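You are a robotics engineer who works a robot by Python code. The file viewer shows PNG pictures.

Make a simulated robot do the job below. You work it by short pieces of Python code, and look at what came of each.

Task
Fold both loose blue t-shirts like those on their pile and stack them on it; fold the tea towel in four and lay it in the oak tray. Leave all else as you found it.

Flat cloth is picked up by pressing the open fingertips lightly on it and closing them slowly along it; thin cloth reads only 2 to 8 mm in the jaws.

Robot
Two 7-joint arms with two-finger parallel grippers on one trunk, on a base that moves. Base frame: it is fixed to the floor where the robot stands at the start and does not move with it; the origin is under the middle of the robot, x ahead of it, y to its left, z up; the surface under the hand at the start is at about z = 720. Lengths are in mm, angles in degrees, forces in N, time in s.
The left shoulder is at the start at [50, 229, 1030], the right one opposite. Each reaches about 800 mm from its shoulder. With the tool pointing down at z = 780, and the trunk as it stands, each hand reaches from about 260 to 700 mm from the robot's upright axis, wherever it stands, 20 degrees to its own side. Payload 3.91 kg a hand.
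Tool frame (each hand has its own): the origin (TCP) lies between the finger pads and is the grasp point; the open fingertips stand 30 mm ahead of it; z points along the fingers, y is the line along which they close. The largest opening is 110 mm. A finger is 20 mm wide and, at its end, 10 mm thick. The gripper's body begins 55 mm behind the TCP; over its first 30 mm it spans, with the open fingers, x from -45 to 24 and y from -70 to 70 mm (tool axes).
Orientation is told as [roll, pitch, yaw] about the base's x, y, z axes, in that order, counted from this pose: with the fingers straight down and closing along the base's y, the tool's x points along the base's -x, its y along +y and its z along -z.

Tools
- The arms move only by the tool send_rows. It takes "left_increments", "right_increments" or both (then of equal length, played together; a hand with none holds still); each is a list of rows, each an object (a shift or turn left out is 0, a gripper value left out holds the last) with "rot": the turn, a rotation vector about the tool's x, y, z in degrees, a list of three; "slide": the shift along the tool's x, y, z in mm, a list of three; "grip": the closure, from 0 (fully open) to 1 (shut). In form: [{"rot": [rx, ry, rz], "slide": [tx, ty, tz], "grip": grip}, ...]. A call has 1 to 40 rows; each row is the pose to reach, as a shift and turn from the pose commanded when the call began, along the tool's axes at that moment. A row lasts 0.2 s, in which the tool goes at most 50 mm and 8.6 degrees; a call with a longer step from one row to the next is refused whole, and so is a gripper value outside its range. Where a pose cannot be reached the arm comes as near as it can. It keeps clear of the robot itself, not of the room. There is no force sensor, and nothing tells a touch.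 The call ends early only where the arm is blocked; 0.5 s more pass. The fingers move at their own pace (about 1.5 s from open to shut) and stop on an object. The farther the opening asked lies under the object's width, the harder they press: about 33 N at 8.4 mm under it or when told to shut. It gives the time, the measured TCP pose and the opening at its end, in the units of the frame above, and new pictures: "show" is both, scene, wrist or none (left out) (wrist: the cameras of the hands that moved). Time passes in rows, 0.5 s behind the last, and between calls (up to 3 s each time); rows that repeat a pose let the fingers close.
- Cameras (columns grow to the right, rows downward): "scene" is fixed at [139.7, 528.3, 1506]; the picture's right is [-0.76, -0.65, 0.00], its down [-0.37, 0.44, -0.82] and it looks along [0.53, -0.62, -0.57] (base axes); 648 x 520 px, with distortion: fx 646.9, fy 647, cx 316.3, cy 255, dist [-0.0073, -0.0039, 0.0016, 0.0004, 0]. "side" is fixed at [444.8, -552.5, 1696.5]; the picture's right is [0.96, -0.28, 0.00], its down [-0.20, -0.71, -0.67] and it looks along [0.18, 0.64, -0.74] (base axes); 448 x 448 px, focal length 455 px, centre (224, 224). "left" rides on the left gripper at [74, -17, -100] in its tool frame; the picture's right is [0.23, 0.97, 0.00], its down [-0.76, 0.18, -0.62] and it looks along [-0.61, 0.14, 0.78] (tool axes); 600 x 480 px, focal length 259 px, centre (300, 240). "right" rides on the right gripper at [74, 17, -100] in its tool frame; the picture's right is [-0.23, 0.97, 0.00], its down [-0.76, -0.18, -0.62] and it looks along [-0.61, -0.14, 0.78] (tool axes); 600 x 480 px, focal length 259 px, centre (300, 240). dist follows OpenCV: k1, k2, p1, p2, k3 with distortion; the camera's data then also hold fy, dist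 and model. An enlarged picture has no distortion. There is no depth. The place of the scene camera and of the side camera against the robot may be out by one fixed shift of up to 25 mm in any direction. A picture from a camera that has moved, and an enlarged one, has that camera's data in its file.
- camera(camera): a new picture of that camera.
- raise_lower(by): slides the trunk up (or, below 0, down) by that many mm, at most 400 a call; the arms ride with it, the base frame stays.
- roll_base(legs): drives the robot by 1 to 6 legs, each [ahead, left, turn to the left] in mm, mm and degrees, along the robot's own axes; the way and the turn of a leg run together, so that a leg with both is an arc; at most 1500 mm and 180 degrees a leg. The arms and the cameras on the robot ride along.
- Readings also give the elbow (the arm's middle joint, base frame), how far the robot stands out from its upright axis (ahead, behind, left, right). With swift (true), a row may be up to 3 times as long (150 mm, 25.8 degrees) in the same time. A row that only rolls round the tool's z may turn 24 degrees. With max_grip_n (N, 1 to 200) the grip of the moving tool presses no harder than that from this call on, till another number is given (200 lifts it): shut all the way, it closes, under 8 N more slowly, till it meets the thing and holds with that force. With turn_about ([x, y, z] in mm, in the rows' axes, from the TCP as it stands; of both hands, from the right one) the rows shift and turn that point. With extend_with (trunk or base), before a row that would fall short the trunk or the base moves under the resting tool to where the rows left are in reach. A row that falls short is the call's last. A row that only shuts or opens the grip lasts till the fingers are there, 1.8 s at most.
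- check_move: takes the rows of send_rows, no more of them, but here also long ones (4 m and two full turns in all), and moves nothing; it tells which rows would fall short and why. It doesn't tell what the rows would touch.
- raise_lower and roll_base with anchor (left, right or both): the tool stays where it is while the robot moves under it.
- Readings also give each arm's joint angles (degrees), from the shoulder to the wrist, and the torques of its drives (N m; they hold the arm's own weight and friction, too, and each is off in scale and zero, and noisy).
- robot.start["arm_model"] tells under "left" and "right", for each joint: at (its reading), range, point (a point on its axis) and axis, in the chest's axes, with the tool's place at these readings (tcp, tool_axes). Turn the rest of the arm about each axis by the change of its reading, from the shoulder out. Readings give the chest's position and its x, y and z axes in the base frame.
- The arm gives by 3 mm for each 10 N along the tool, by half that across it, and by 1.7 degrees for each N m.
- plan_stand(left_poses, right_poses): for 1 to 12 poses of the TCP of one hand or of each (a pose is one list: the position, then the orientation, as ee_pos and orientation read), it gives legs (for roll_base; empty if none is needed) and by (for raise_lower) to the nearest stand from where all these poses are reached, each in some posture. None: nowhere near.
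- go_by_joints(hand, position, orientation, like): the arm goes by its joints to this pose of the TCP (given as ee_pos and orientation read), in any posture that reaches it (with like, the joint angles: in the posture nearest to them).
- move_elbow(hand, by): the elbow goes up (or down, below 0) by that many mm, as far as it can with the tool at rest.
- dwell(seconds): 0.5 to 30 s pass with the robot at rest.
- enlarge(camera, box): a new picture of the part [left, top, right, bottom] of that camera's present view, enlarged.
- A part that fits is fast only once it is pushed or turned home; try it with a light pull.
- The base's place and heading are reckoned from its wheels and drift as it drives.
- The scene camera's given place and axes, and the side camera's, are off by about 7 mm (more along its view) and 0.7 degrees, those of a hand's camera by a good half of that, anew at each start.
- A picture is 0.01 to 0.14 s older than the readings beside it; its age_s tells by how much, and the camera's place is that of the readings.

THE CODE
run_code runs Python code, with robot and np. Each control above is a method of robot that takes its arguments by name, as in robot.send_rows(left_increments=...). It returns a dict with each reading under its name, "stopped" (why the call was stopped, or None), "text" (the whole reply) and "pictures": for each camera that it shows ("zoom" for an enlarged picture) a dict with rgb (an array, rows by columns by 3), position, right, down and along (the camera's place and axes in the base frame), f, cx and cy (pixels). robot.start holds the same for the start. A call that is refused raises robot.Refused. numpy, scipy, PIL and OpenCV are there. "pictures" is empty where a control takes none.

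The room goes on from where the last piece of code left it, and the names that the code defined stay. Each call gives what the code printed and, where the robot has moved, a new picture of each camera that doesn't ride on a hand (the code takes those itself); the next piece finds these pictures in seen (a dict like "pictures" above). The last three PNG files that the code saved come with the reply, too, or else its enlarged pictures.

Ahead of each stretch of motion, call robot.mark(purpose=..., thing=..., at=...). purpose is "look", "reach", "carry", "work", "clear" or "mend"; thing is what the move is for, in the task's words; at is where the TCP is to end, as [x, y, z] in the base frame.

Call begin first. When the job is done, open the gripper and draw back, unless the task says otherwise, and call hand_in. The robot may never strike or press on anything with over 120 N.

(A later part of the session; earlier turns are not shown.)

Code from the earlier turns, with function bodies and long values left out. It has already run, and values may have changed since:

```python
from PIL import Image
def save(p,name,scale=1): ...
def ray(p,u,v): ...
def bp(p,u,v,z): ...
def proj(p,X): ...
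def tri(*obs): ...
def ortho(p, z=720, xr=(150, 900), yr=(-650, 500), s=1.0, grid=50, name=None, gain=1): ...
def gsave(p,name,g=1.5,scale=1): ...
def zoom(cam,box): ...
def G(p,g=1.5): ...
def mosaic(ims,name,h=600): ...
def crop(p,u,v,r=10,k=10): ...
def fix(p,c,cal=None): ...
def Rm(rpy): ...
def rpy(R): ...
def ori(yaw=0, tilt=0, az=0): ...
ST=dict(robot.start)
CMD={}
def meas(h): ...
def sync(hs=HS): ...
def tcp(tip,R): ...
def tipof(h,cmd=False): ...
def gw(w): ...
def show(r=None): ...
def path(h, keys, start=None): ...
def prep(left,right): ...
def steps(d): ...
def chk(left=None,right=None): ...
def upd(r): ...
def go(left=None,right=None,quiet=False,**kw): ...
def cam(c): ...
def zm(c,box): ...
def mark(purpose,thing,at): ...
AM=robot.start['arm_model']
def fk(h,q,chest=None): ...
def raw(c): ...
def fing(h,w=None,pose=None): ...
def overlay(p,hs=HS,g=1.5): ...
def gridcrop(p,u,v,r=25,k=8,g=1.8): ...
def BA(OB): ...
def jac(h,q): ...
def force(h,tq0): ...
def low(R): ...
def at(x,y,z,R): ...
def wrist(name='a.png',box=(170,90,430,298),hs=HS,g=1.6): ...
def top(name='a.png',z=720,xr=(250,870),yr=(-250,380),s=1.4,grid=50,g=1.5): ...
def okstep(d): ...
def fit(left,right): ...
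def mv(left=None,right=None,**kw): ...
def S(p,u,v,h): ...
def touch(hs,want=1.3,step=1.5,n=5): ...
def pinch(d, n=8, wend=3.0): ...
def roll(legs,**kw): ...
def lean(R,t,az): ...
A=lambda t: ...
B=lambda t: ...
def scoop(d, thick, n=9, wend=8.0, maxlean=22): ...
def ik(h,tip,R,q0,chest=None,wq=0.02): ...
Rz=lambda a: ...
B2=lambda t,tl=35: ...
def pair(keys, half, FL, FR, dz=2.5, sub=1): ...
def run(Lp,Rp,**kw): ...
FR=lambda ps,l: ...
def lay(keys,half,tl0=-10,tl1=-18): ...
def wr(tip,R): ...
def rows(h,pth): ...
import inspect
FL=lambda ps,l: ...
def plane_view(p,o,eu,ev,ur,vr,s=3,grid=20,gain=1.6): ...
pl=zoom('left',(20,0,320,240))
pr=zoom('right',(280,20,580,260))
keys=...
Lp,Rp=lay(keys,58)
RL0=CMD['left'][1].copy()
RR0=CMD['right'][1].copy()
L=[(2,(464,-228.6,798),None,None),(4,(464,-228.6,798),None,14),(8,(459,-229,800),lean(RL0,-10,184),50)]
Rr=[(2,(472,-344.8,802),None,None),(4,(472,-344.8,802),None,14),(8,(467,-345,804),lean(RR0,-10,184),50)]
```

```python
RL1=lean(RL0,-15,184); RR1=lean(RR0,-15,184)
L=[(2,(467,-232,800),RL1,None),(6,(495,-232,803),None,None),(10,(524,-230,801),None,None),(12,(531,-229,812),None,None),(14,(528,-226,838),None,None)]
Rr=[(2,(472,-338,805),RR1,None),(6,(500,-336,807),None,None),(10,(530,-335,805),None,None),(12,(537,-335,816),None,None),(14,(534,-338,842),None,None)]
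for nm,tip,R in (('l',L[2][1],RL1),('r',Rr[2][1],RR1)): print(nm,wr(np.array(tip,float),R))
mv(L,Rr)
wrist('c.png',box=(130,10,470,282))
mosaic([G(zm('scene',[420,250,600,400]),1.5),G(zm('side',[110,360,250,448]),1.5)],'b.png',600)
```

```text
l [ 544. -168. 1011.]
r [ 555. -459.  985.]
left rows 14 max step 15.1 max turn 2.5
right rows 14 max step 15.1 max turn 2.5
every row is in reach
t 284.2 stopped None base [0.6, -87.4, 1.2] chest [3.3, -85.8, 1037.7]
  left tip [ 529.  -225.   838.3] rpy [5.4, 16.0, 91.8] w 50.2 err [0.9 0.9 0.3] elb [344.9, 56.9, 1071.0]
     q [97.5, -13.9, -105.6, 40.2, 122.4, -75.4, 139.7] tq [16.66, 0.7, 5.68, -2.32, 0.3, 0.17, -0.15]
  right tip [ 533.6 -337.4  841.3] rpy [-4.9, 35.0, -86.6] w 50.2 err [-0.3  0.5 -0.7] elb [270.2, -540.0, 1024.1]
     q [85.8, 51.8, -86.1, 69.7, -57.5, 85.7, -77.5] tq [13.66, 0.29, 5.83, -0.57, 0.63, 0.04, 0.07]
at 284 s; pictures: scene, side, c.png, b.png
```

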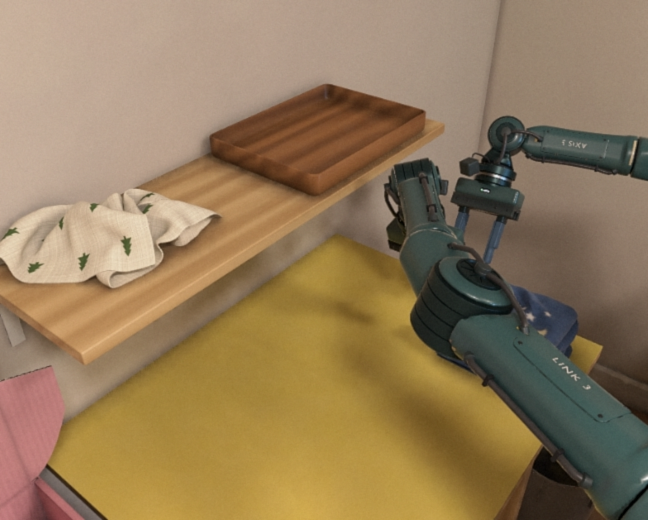

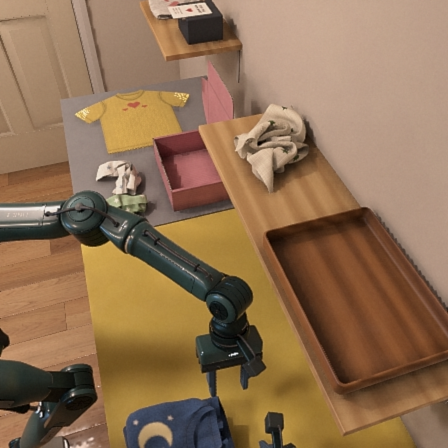

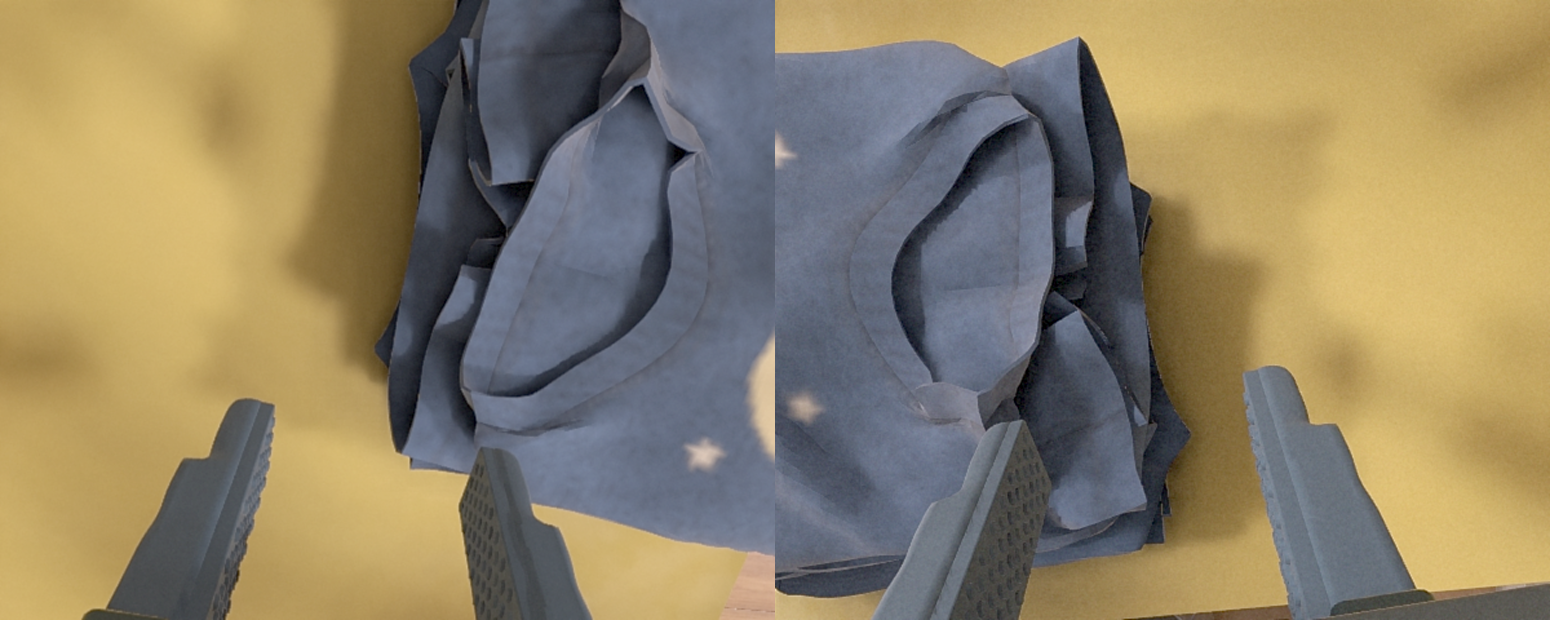

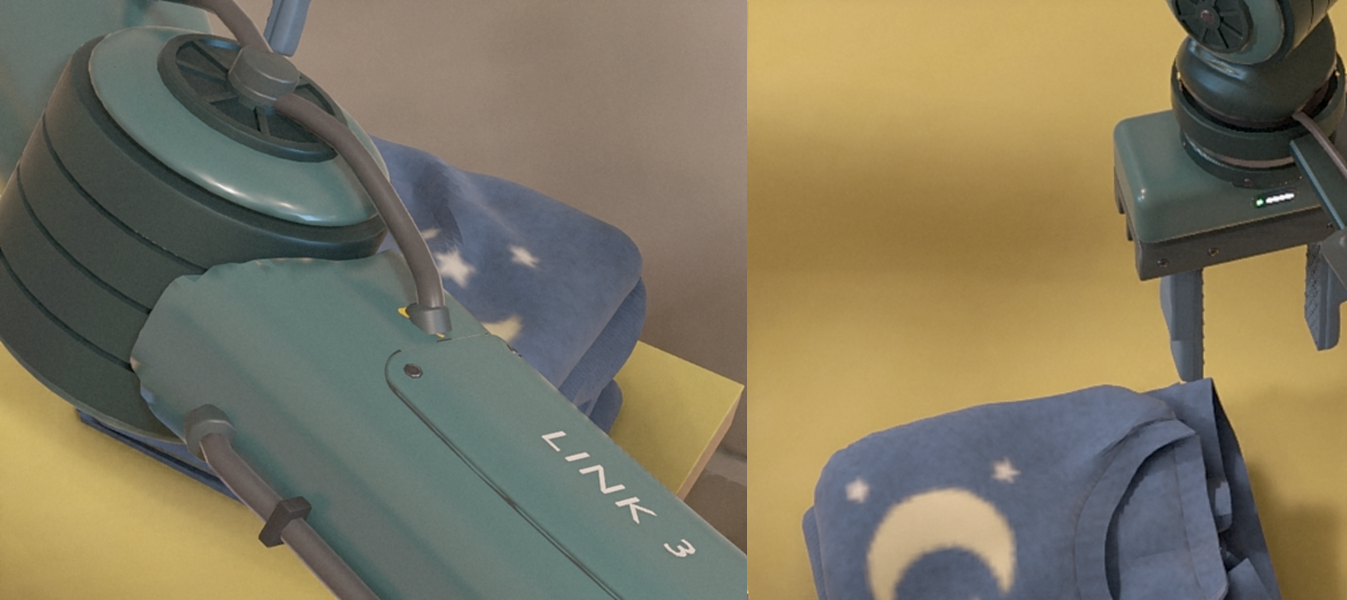

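```python
pl=cam('left'); pr=cam('right')
mosaic([G(pl,1.6),G(pr,1.6)],'c.png',640)
Image.fromarray(np.hstack([ortho(p,z=802,xr=(290,560),yr=(-420,-170),s=2.8,grid=20,gain=1.6) for p in (zoom('left',(240,0,600,288)),zoom('right',(0,0,360,288)))])).save('a.png')
```

```text
at 284 s; pictures: c.png, a.png
```

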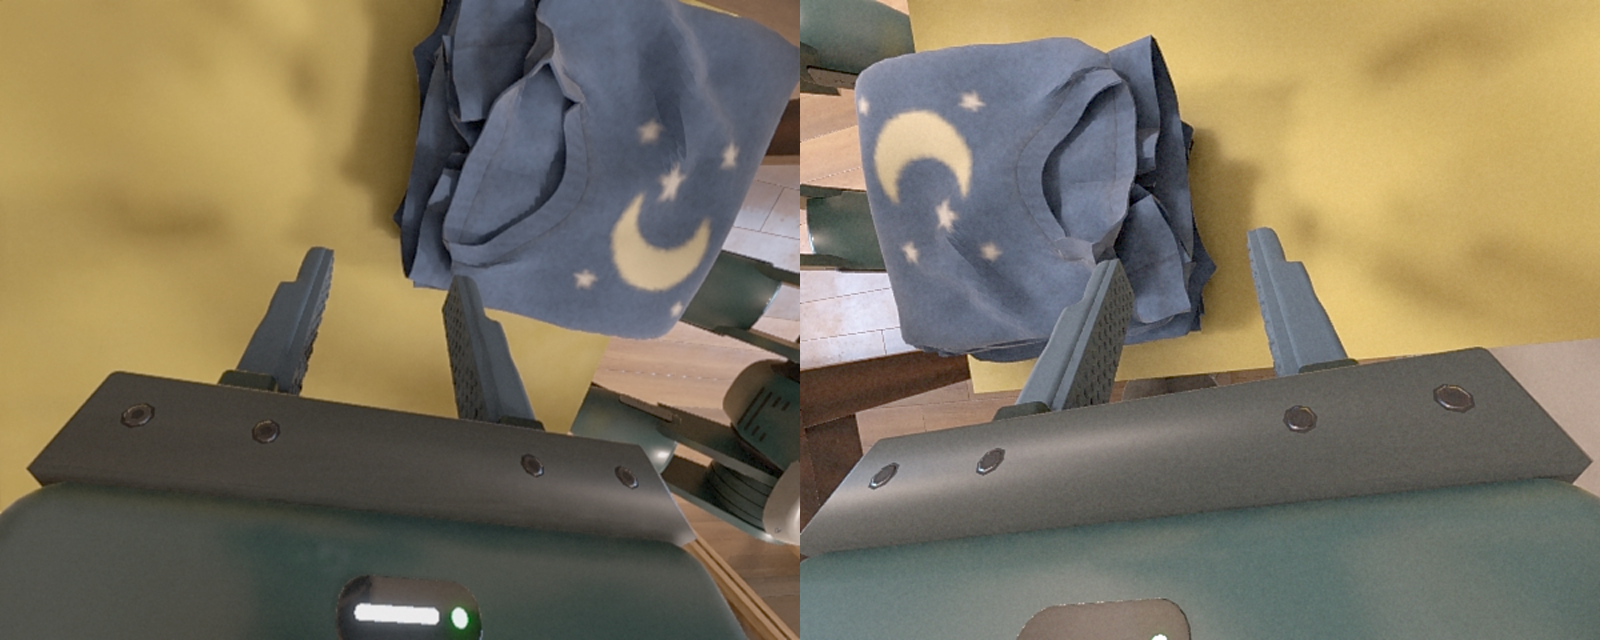

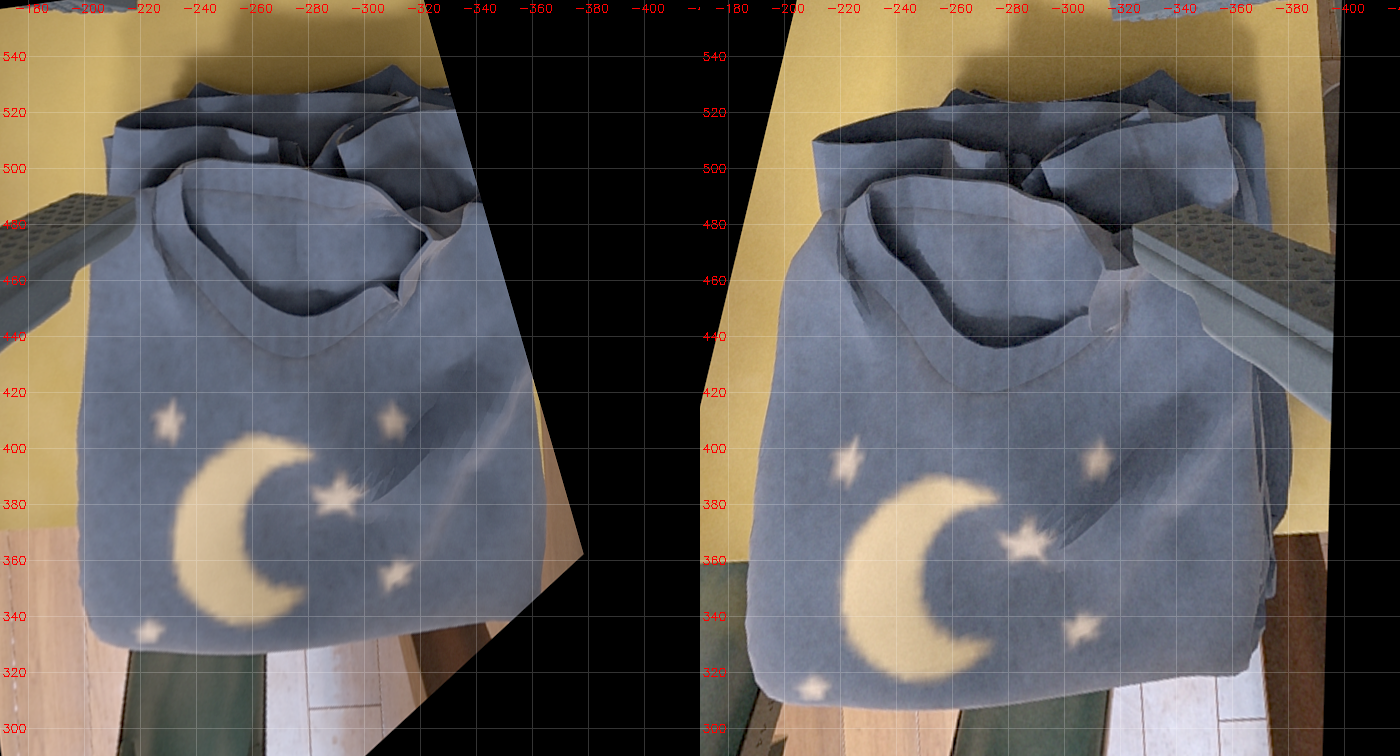

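```python
mark('work','second t-shirt: smooth the collar end on the pile',(505,-230,830))
RL2=lean(ori(86,0),20,-90); RR2=lean(ori(-88,0),28,90)
L=[(3,(478,-228,836),RL2,20),(5,(452,-228,815),None,6),(7,(448,-228,789),None,4),(11,(470,-228,788),None,None),(14,(496,-229,802),None,None),(16,(500,-229,826),None,None)]
Rr=[(3,(478,-322,840),RR2,20),(5,(446,-315,820),None,6),(7,(440,-314,795),None,4),(11,(463,-315,794),None,None),(14,(496,-316,804),None,None),(16,(502,-318,830),None,None)]
l_,r_=fit(L,Rr); chk(l_,r_)
# clearance between the two gripper bodies
def box(p,R):
    pts=[[x,y,z] for x in(-45,24) for y in(-70,70) for z in(-55,-85,-130)]+[[74,s*17,-100] for s in (1,-1)]
    return p+np.array(pts)@R.T
d,n=prep(l_,r_)
print([round(box(*d['left'][i][:2])[:-2,1].min()-box(*d['right'][i][:2])[:-2,1].max()) for i in range(n)])
print([round(np.linalg.norm((d['left'][i][0]+d['left'][i][1]@[74,-17,-100])-(d['right'][i][0]+d['right'][i][1]@[74,17,-100]))) for i in range(n)])
print([( (d['left'][i][0]+d['left'][i][1]@[74,-17,-100]).round(), (d['right'][i][0]+d['right'][i][1]@[74,17,-100]).round()) for i in (0,7,n-1)])
```

```text
left rows 16 max step 22.0 max turn 3.5
right rows 16 max step 25.8 max turn 3.9
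every row is in reach
[129, 120, 113, 108, 106, 105, 105, 105, 105, 105, 106, 106, 105, 106, 107, 108]
[83, 72, 64, 59, 57, 56, 56, 56, 56, 57, 57, 57, 56, 56, 58, 59]
[(array([ 543., -259.,  983.]), array([ 547., -341.,  990.])), (array([ 462., -254.,  936.]), array([ 457., -309.,  944.])), (array([ 512., -255.,  974.]), array([ 516., -313.,  980.]))]
at 284 s; pictures: scene, side
```

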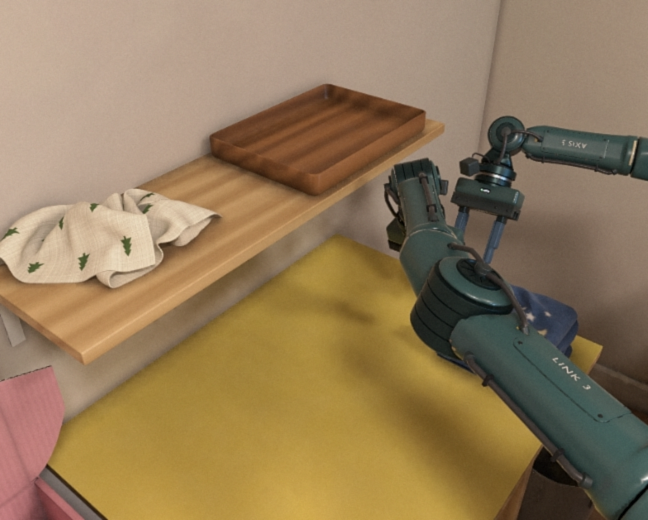

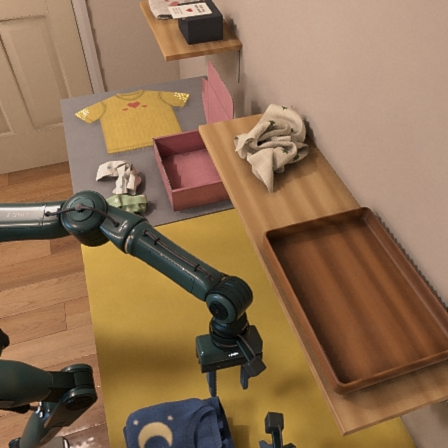

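```python
RL2=lean(ori(86,0),21,-90); RR2=lean(ori(-88,0),35,90)
L=[(3,(478,-228,836),RL2,20),(5,(452,-228,815),None,6),(7,(448,-228,789),None,4),(11,(470,-228,788),None,None),(14,(496,-229,802),None,None),(16,(500,-229,826),None,None)]
Rr=[(3,(478,-322,842),RR2,20),(5,(446,-314,822),None,6),(7,(440,-313,796),None,4),(11,(463,-314,795),None,None),(14,(496,-315,805),None,None),(16,(502,-318,831),None,None)]
mv(L,Rr)
pl=cam('left'); pr=cam('right')
mosaic([G(pl,1.6),G(pr,1.6)],'c.png',640)
Image.fromarray(np.hstack([ortho(p,z=802,xr=(290,560),yr=(-420,-170),s=2.8,grid=20,gain=1.6) for p in (zoom('left',(240,0,600,288)),zoom('right',(0,0,360,288)))])).save('a.png')
```

```text
left rows 16 max step 22.0 max turn 3.7
right rows 16 max step 25.4 max turn 2.7
every row is in reach
t 287.7 stopped None base [0.6, -87.4, 1.2] chest [3.2, -85.8, 1037.3]
  left tip [ 500.5 -227.6  826.1] rpy [-1.5, 21.0, 85.8] w 3.9 err [0.5 1.4 0.1] elb [353.1, 106.9, 1090.0]
     q [101.1, -4.6, -108.9, 64.1, 119.7, -59.0, 145.6] tq [16.66, 1.6, 7.25, -2.25, 0.12, 0.35, -0.11]
  right tip [ 502.1 -318.3  831.2] rpy [1.4, 34.8, -87.3] w 3.4 err [ 0.2 -0.2  0.2] elb [231.0, -570.9, 1024.0]
     q [85.2, 60.9, -88.0, 88.7, -60.5, 72.2, -69.0] tq [11.91, -0.23, 6.66, -0.58, 0.51, -0.15, 0.09]
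at 288 s; pictures: scene, side, c.png, a.png
```

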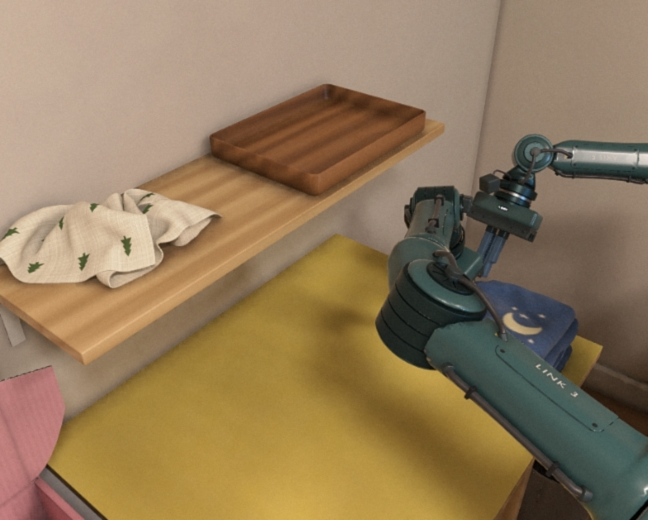

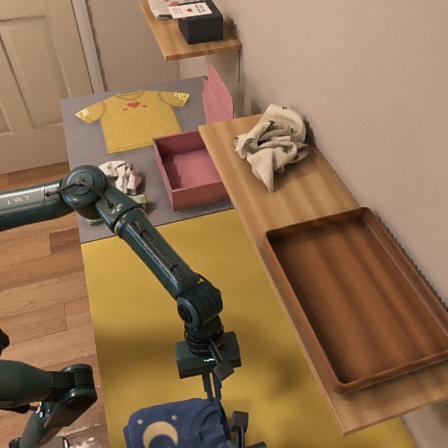

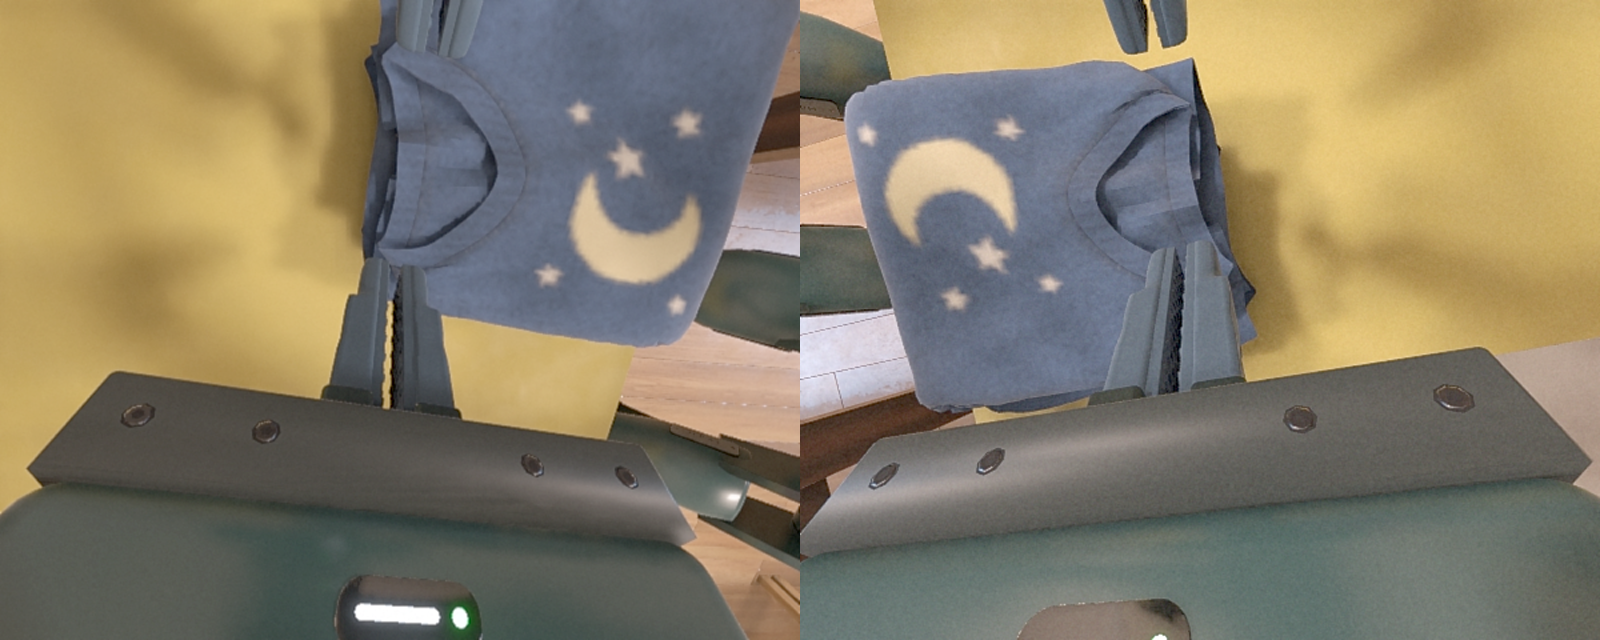

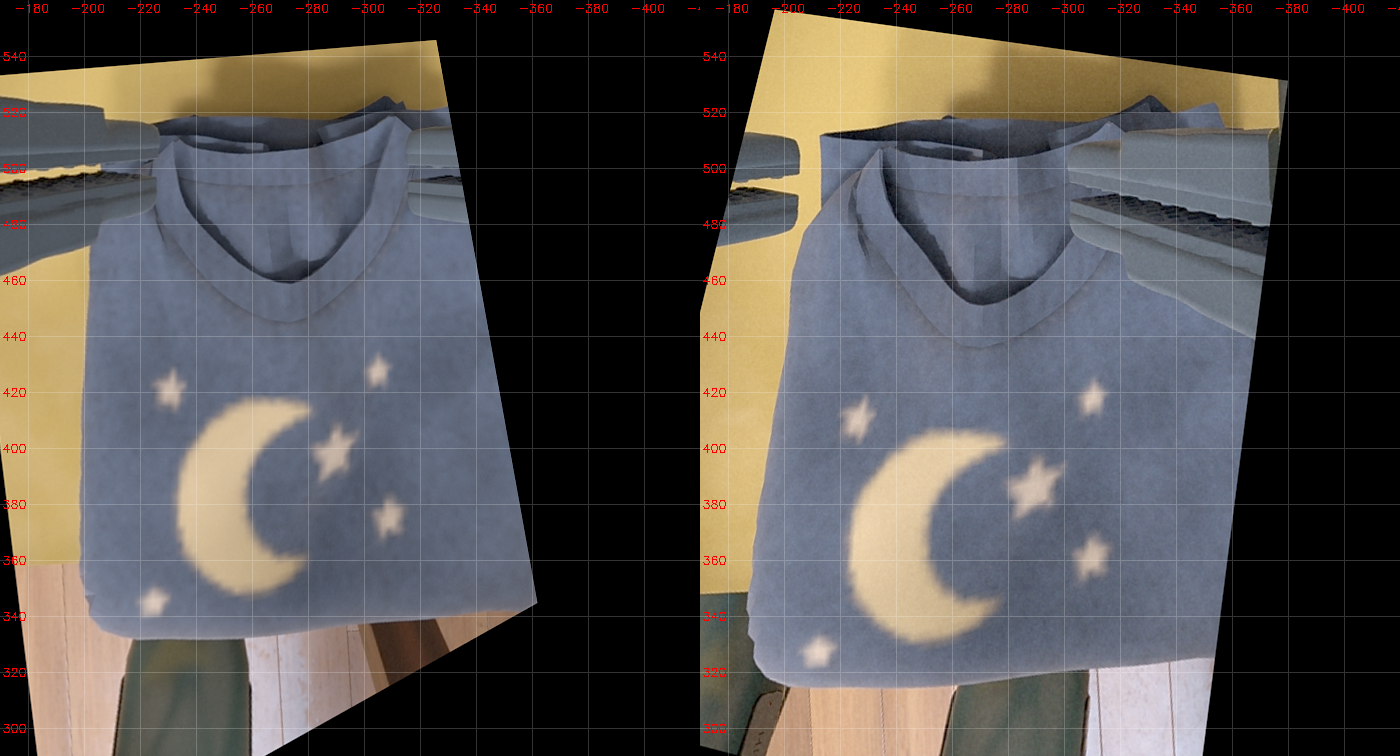

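```python
mark('work','second t-shirt: pat the fold flat',(360,-240,850))
RL3=lean(ori(80,0),21,-90); RR3=lean(ori(-88,0),33,90)
L=[(4,(420,-236,846),RL3,20),(7,(362,-240,836),None,20),(11,(360,-240,781),None,None),(13,(360,-240,779),None,None),(17,(362,-238,850),None,None)]
Rr=[(4,(420,-328,852),RR3,20),(7,(364,-332,842),None,20),(11,(362,-332,787),None,None),(13,(362,-332,785),None,None),(17,(364,-334,856),None,None)]
mv(L,Rr)
pl=cam('left'); pr=cam('right')
mosaic([G(pl,1.6),G(pr,1.6)],'c.png',640)
mosaic([G(zm('scene',[420,250,600,410]),1.5),G(zm('side',[110,360,250,448]),1.5)],'b.png',600)
```

```text
left rows 17 max step 27.3 max turn 1.8
right rows 17 max step 28.1 max turn 0.6
every row is in reach
t 291.5 stopped None base [0.6, -87.4, 1.2] chest [3.2, -85.8, 1038.2]
  left tip [ 362.4 -236.4  850.1] rpy [-3.6, 20.5, 79.3] w 20.0 err [0.5 1.5 0.1] elb [336.0, 124.1, 1155.9]
     q [113.6, -1.3, -109.5, 96.4, 113.9, -48.2, 167.6] tq [13.53, 2.18, 7.78, -3.29, 0.05, 0.32, -0.13]
  right tip [ 363.4 -334.7  856.5] rpy [1.3, 33.1, -87.6] w 20.3 err [-0.6 -0.8  0.4] elb [112.0, -618.8, 1034.9]
     q [84.1, 84.8, -83.3, 120.7, -62.6, 71.7, -59.3] tq [6.63, 0.24, 5.38, -1.01, 0.51, -0.13, 0.06]
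at 292 s; pictures: scene, side, c.png, b.png
```

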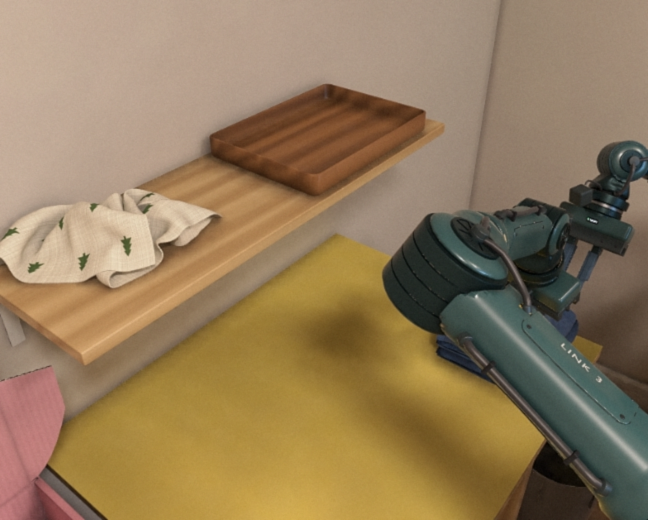

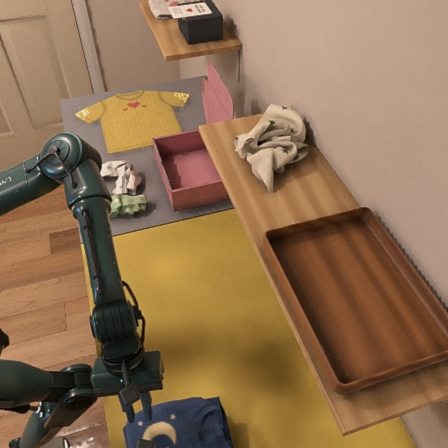

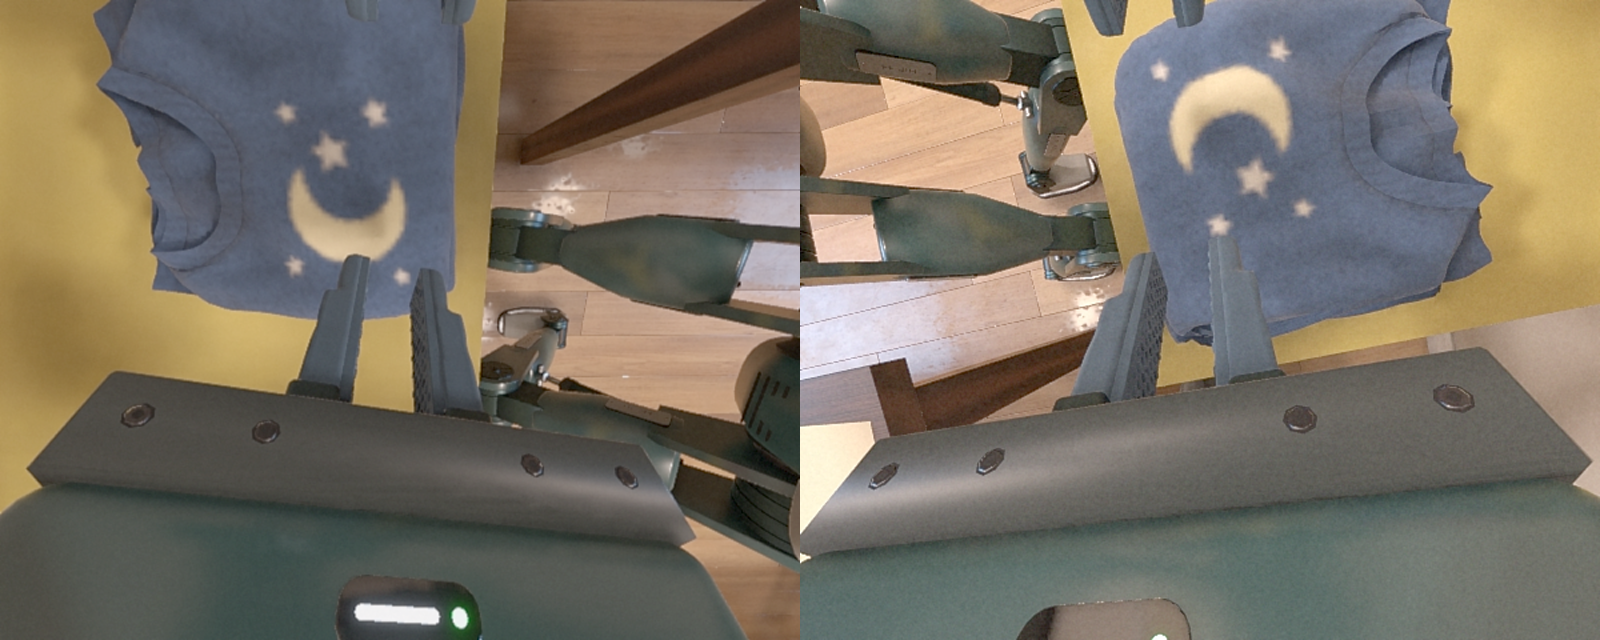

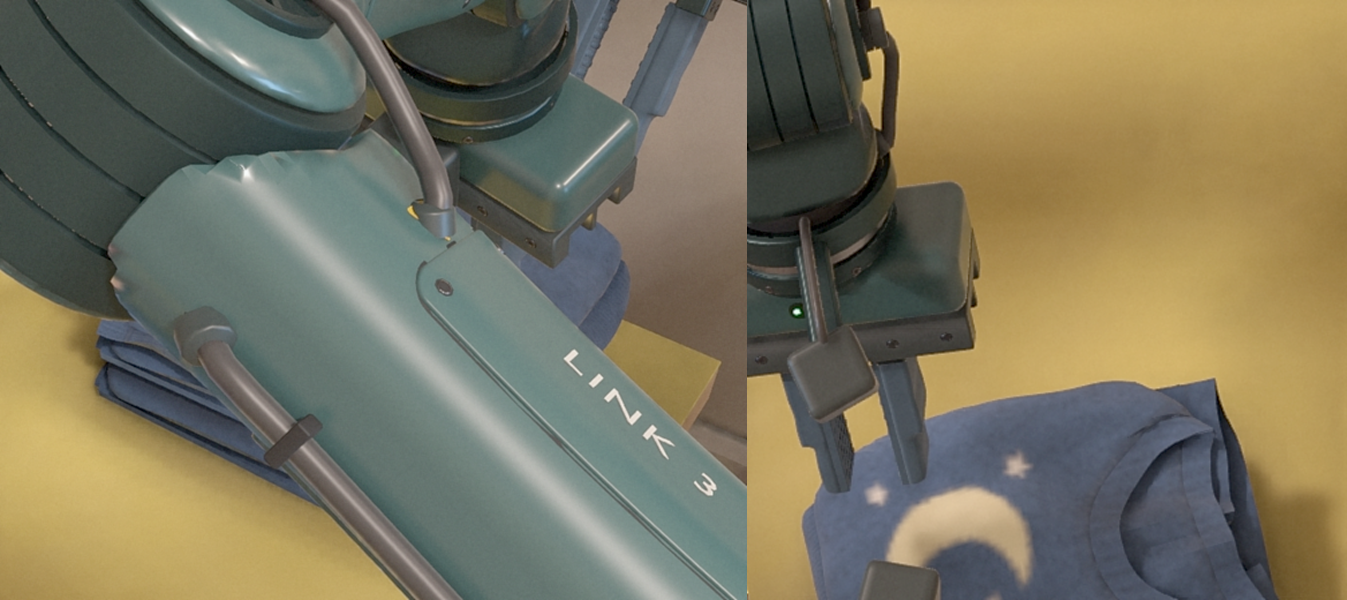

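```python
ps=zm('scene',[0,160,230,310]); pd=zm('side',[222,95,322,200])
Image.fromarray(G(ps,1.0)).resize((1380,900),Image.BICUBIC).save('a.png')
Image.fromarray(G(pd,1.0)).resize((900,945),Image.BICUBIC).save('b.png')
print(ps['rgb'].shape,pd['rgb'].shape)
a=ortho(zm('side',[190,90,448,448]),z=1045,xr=(590,880),yr=(-430,340),s=1.9,grid=50,gain=1.2)
b=ortho(zm('scene',[0,70,450,370]),z=1045,xr=(590,880),yr=(-430,340),s=1.9,grid=50,gain=1.2)
Image.fromarray(np.vstack([a,b])).save('c.png')
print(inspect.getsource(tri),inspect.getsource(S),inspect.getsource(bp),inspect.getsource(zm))
```

```text
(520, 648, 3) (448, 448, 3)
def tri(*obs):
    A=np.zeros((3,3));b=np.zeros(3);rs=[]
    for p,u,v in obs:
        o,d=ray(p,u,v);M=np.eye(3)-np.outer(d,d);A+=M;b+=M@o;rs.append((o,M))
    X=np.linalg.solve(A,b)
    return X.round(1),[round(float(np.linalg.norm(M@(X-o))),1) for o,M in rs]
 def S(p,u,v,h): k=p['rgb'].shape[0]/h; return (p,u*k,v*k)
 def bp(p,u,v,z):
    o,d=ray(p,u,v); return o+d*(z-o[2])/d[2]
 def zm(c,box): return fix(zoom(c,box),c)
at 292 s; pictures: a.png, b.png, c.png
```

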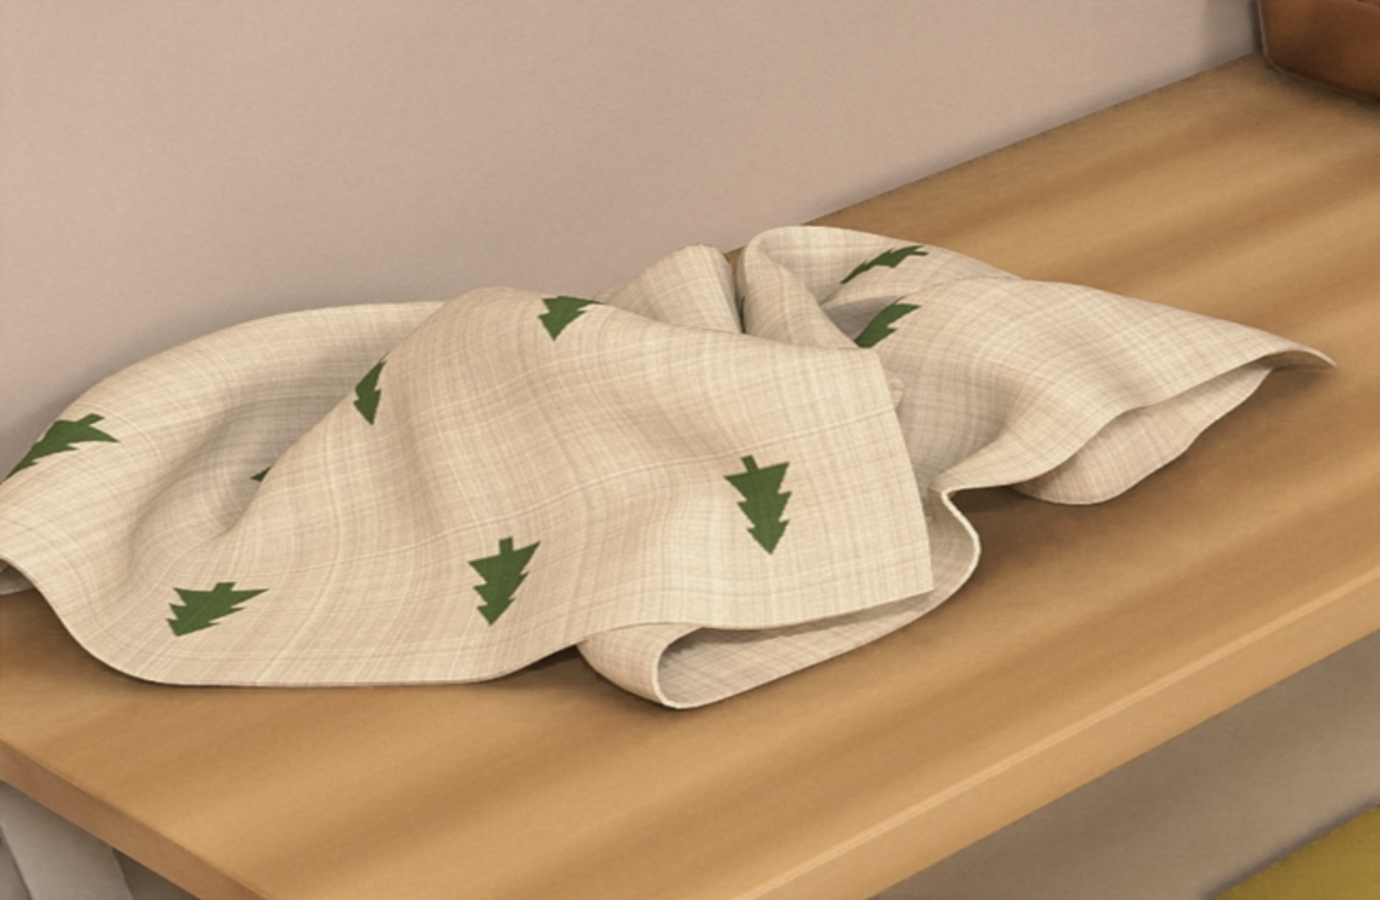

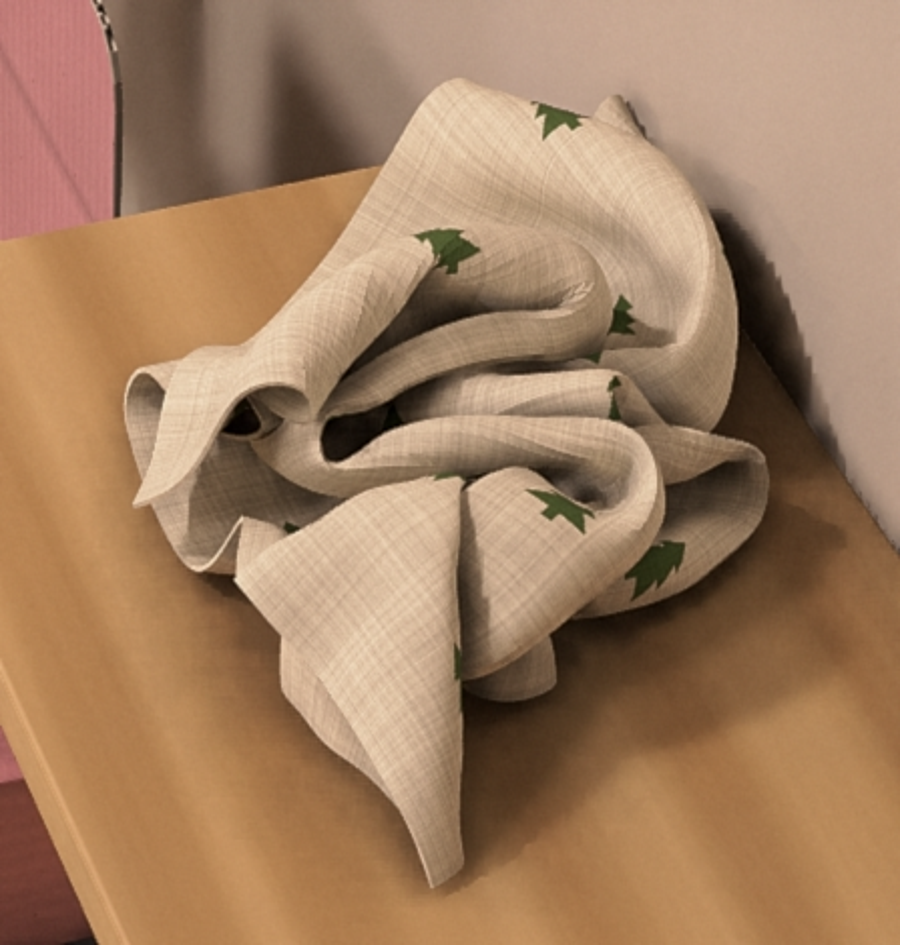

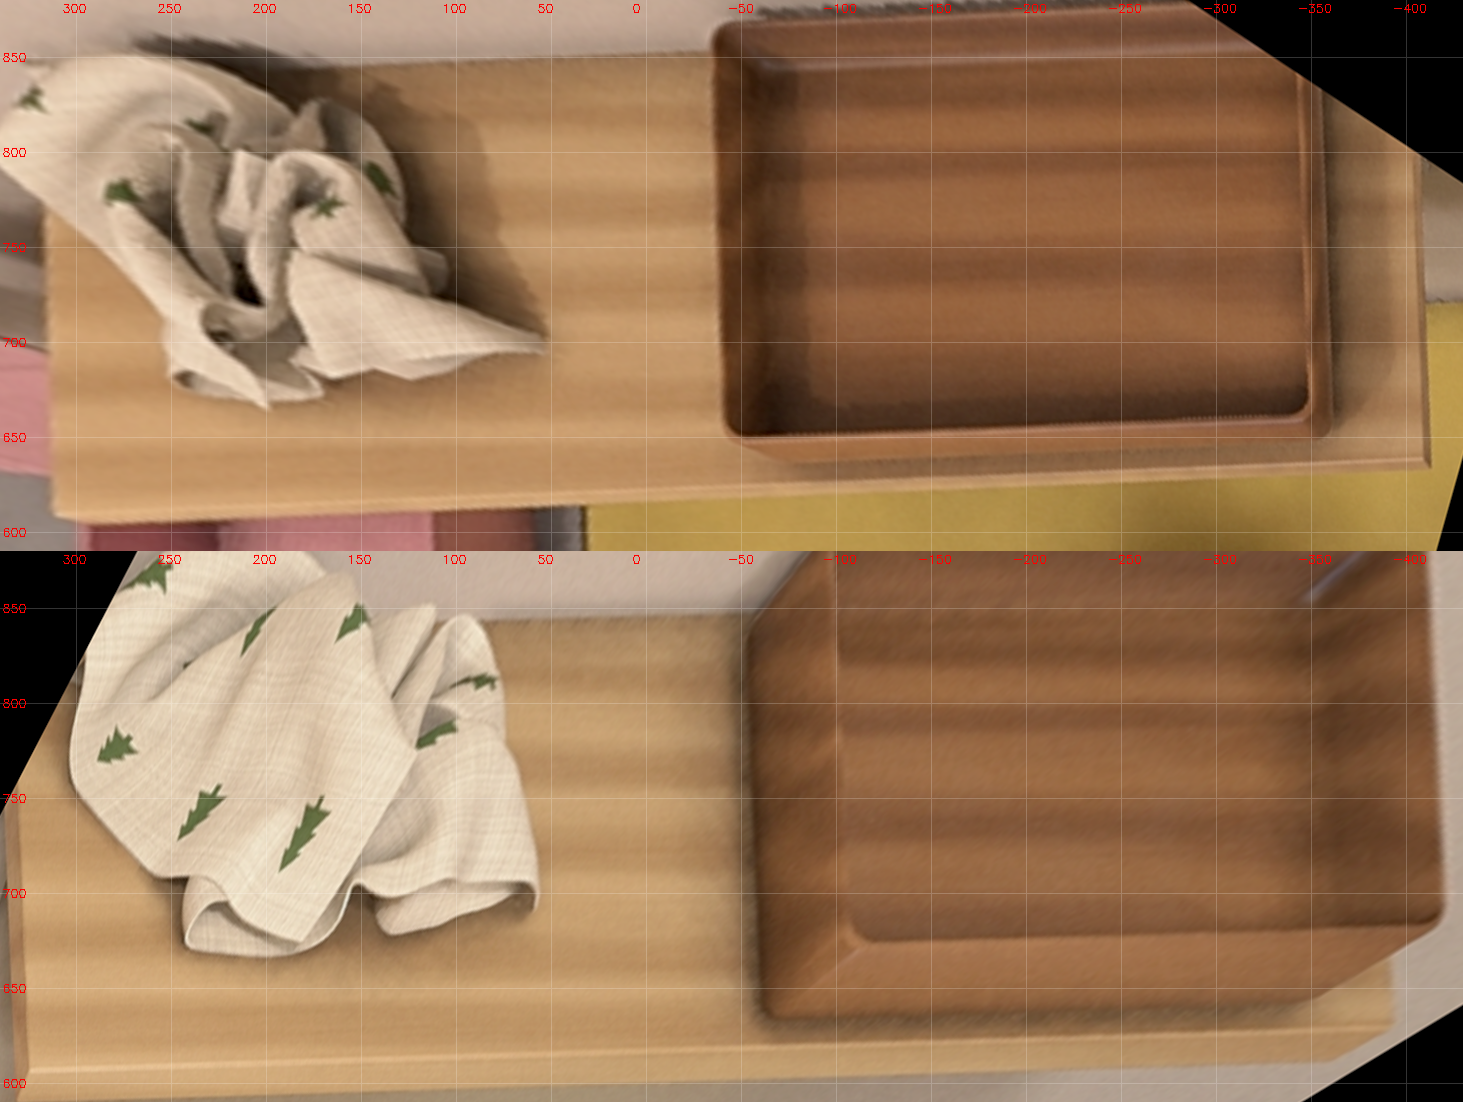

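```python
sc=lambda u,v:(ps,u*648/1380,v*520/900); sd=lambda u,v:(pd,u*448/900,v*448/945)
for nm,a,b in [('tw2',(932,590),(135,505)),('peak',(878,350),(280,385)),('mid long',(910,460),(215,430)),('tw1',(1335,365),(432,887)),('short over loop',(700,628),(175,365)),('loop left',(657,670),(128,395)),('loop right',(978,555),(197,571)),('kink',(945,492),(243,520)),('edge a',(1050,470),(238,578)),('edge b',(1125,412),(282,640)),('edge c',(1272,355),(395,800)),('tree',(560,315),(447,248)),('lower lip',(1090,502),(285,690))]:
    print(nm,tri(sc(*a),sd(*b)))
print({k:v for k,v in robot.start.items() if k not in('pictures','arm_model','text')})
print(robot.start['text'][:1500])
print(AM['left']['range'],AM['right']['range'])
```

```text
tw2 (array([ 663. ,  188.4, 1053.5]), [0.4, 0.4])
peak (array([ 694. ,  168.8, 1098.4]), [1.2, 1.2])
mid long (array([ 679.4,  177.7, 1079.4]), [1.0, 1.0])
tw1 (array([ 696.3,   54.5, 1040.7]), [0.2, 0.2])
short over loop (array([ 684. ,  229.1, 1057.6]), [2.9, 2.9])
loop left (array([ 677.9,  238.9, 1048.8]), [3.4, 3.4])
loop right (array([ 674.1,  168.5, 1047.2]), [1.4, 1.4])
kink (array([ 684.8,  166.9, 1061. ]), [0.5, 0.5])
edge a (array([ 677. ,  146.8, 1060.9]), [0.3, 0.3])
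edge b (array([ 681.2,  122. , 1063.1]), [1.7, 1.7])
edge c (array([ 693.4,   73. , 1052.8]), [0.9, 0.9])
tree (array([ 749. ,  202.9, 1102. ]), [1.1, 1.1])
lower lip (array([ 685.9,  131.2, 1038.3]), [1.6, 1.6])
{'stopped': None, 'time': 0.0, 'left_ee_pos': [313.0, 163.1, 1187.5], 'left_orientation': [0.2, 0.5, 0.1], 'left_width': 110.0, 'left_joint angles': [144.6, 37.9, -92.6, 95.0, 139.0, -114.9, 67.6], 'left_joint torques': [8.56, -1.85, 5.08, -4.31, -0.03, 0.02, -0.13], 'left_elbow': [199.1, 403.1, 1239.0], 'right_ee_pos': [379.2, -172.3, 1254.5], 'right_orientation': [0.1, 0.0, -0.1], 'right_width': 110.0, 'right_joint angles': [159.1, 21.7, -123.8, 66.5, -32.6, 115.2, -141.5], 'right_joint torques': [8.5, -1.34, 2.4, -4.96, 0.01, 0.13, 0.12], 'right_elbow': [164.9, -328.0, 1301.2], 'trunk travel left (down, up)': [-250.0, 253.0], 'robot x, y, heading': [4.0, 0.2, 0.0], 'stands out': [430.0, 300.0, 470.0, 400.0], 'chest position': [-0.0, -0.0, 1030.0], 'chest axes': [[1.0, 0.0, 0.0], [0.0, 1.0, 0.0], [0.0, 0.0, 1.0]]}
time: 0.0
left_ee_pos: [313.0, 163.1, 1187.5]
left_orientation: [0.2, 0.5, 0.1]
left_width: 110.0
left_joint angles: [144.6, 37.9, -92.6, 95.0, 139.0, -114.9, 67.6]
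left_joint torques: [8.56, -1.85, 5.08, -4.31, -0.03, 0.02, -0.13]
left_elbow: [199.1, 403.1, 1239.0]
right_ee_pos: [379.2, -172.3, 1254.5]
right_orientation: [0.1, 0.0, -0.1]
right_width: 110.0
right_joint angles: [159.1, 21.7, -123.8, 66.5, -32.6, 115.2, -141.5]
right_joint torques: [8.5, -1.34, 2.4, -4.96, 0.01, 0.13, 0.12]
right_elbow: [164.9, -328.0, 1301.2]
trunk travel left (down, up): [-250.0, 253.0]
robot x, y, heading: [4.0, 0.2, 0.0]
stands out: [430.0, 300.0, 470.0, 400.0]
chest position: [-0.0, -0.0, 1030.0]
chest axes: [[1.0, 0.0, 0.0], [0.0, 1.0, 0.0], [0.0, 0.0, 1.0]]
[[-66.0, 170.0], [-23.0, 147.0], [-147.0, 147.0], [2.0, 144.0], [-164.0, 164.0], [-115.0, 115.0], [-172.0, 172.0]] [[-66.0, 170.0], [-23.0, 147.0], [-147.0, 147.0], [2.0, 144.0], [-164.0, 164.0], [-115.0, 115.0], [-172.0, 172.0]]
at 292 s; pictures: none, as the robot has not moved
```

```python
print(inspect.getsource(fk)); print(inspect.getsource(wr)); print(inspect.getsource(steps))
ch=np.array([2,110,1038.])
def tryik(h,tip,R,seeds):
    for q0 in seeds:
        q,e,el=ik(h,np.array(tip,float),R,np.array(q0,float),ch); print('   ',h,tip,q,e,el)
qL=[95,20,-100,80,110,-80,0]; qR=[90,20,-95,90,-60,90,-100]
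print('left grasp'); 
for yaw in(-90,90): tryik('left',(682,193,1064),lean(ori(yaw),80,0),[qL,ST['left_joint angles']])
print('right grasp')
for yaw in(20,-160): tryik('right',(700,64,1043),lean(ori(yaw),40,20),[qR,[90,20,-95,90,-130,90,110]])
for x,z in((420,1100),(345,1010),(490,870),(365,735)):
    print(x,z)
    tryik('left',(x,280,z),lean(ori(-90),35,-90),[qL])
    tryik('left',(x,280,z),lean(ori(90),35,-90),[ST['left_joint angles']])
    tryik('right',(x,-120,z),lean(ori(-90),15,90),[qR])
    tryik('right',(x,-120,z),lean(ori(90),15,90),[[90,20,-95,90,-60,90,110]])
```

```text
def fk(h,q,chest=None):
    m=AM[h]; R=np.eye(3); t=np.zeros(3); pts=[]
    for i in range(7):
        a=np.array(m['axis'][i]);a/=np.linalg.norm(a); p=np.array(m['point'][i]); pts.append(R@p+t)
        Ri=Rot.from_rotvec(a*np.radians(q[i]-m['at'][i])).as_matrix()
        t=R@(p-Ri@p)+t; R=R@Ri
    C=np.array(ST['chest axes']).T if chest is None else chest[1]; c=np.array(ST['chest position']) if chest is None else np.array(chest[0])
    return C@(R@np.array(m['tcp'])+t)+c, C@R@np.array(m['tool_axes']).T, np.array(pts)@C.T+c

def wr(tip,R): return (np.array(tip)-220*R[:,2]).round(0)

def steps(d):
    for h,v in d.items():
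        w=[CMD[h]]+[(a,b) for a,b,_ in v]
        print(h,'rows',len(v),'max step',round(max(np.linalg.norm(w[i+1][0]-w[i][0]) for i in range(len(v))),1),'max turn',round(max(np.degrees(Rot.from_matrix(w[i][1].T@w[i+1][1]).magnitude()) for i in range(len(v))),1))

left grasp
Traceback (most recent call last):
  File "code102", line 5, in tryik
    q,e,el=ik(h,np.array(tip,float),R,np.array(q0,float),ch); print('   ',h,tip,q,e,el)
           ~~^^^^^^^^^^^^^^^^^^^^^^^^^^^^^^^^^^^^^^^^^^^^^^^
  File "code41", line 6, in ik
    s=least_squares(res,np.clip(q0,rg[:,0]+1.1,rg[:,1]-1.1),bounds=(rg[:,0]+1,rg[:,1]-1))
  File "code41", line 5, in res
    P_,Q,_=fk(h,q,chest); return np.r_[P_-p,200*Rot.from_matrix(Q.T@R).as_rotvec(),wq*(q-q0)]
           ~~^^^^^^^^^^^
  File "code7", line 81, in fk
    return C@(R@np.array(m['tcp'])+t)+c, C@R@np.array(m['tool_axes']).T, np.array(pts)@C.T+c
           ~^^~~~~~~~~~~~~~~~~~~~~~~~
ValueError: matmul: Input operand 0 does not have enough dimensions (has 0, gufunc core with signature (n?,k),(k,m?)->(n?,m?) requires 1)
at 292 s; pictures: none, as the robot has not moved
```

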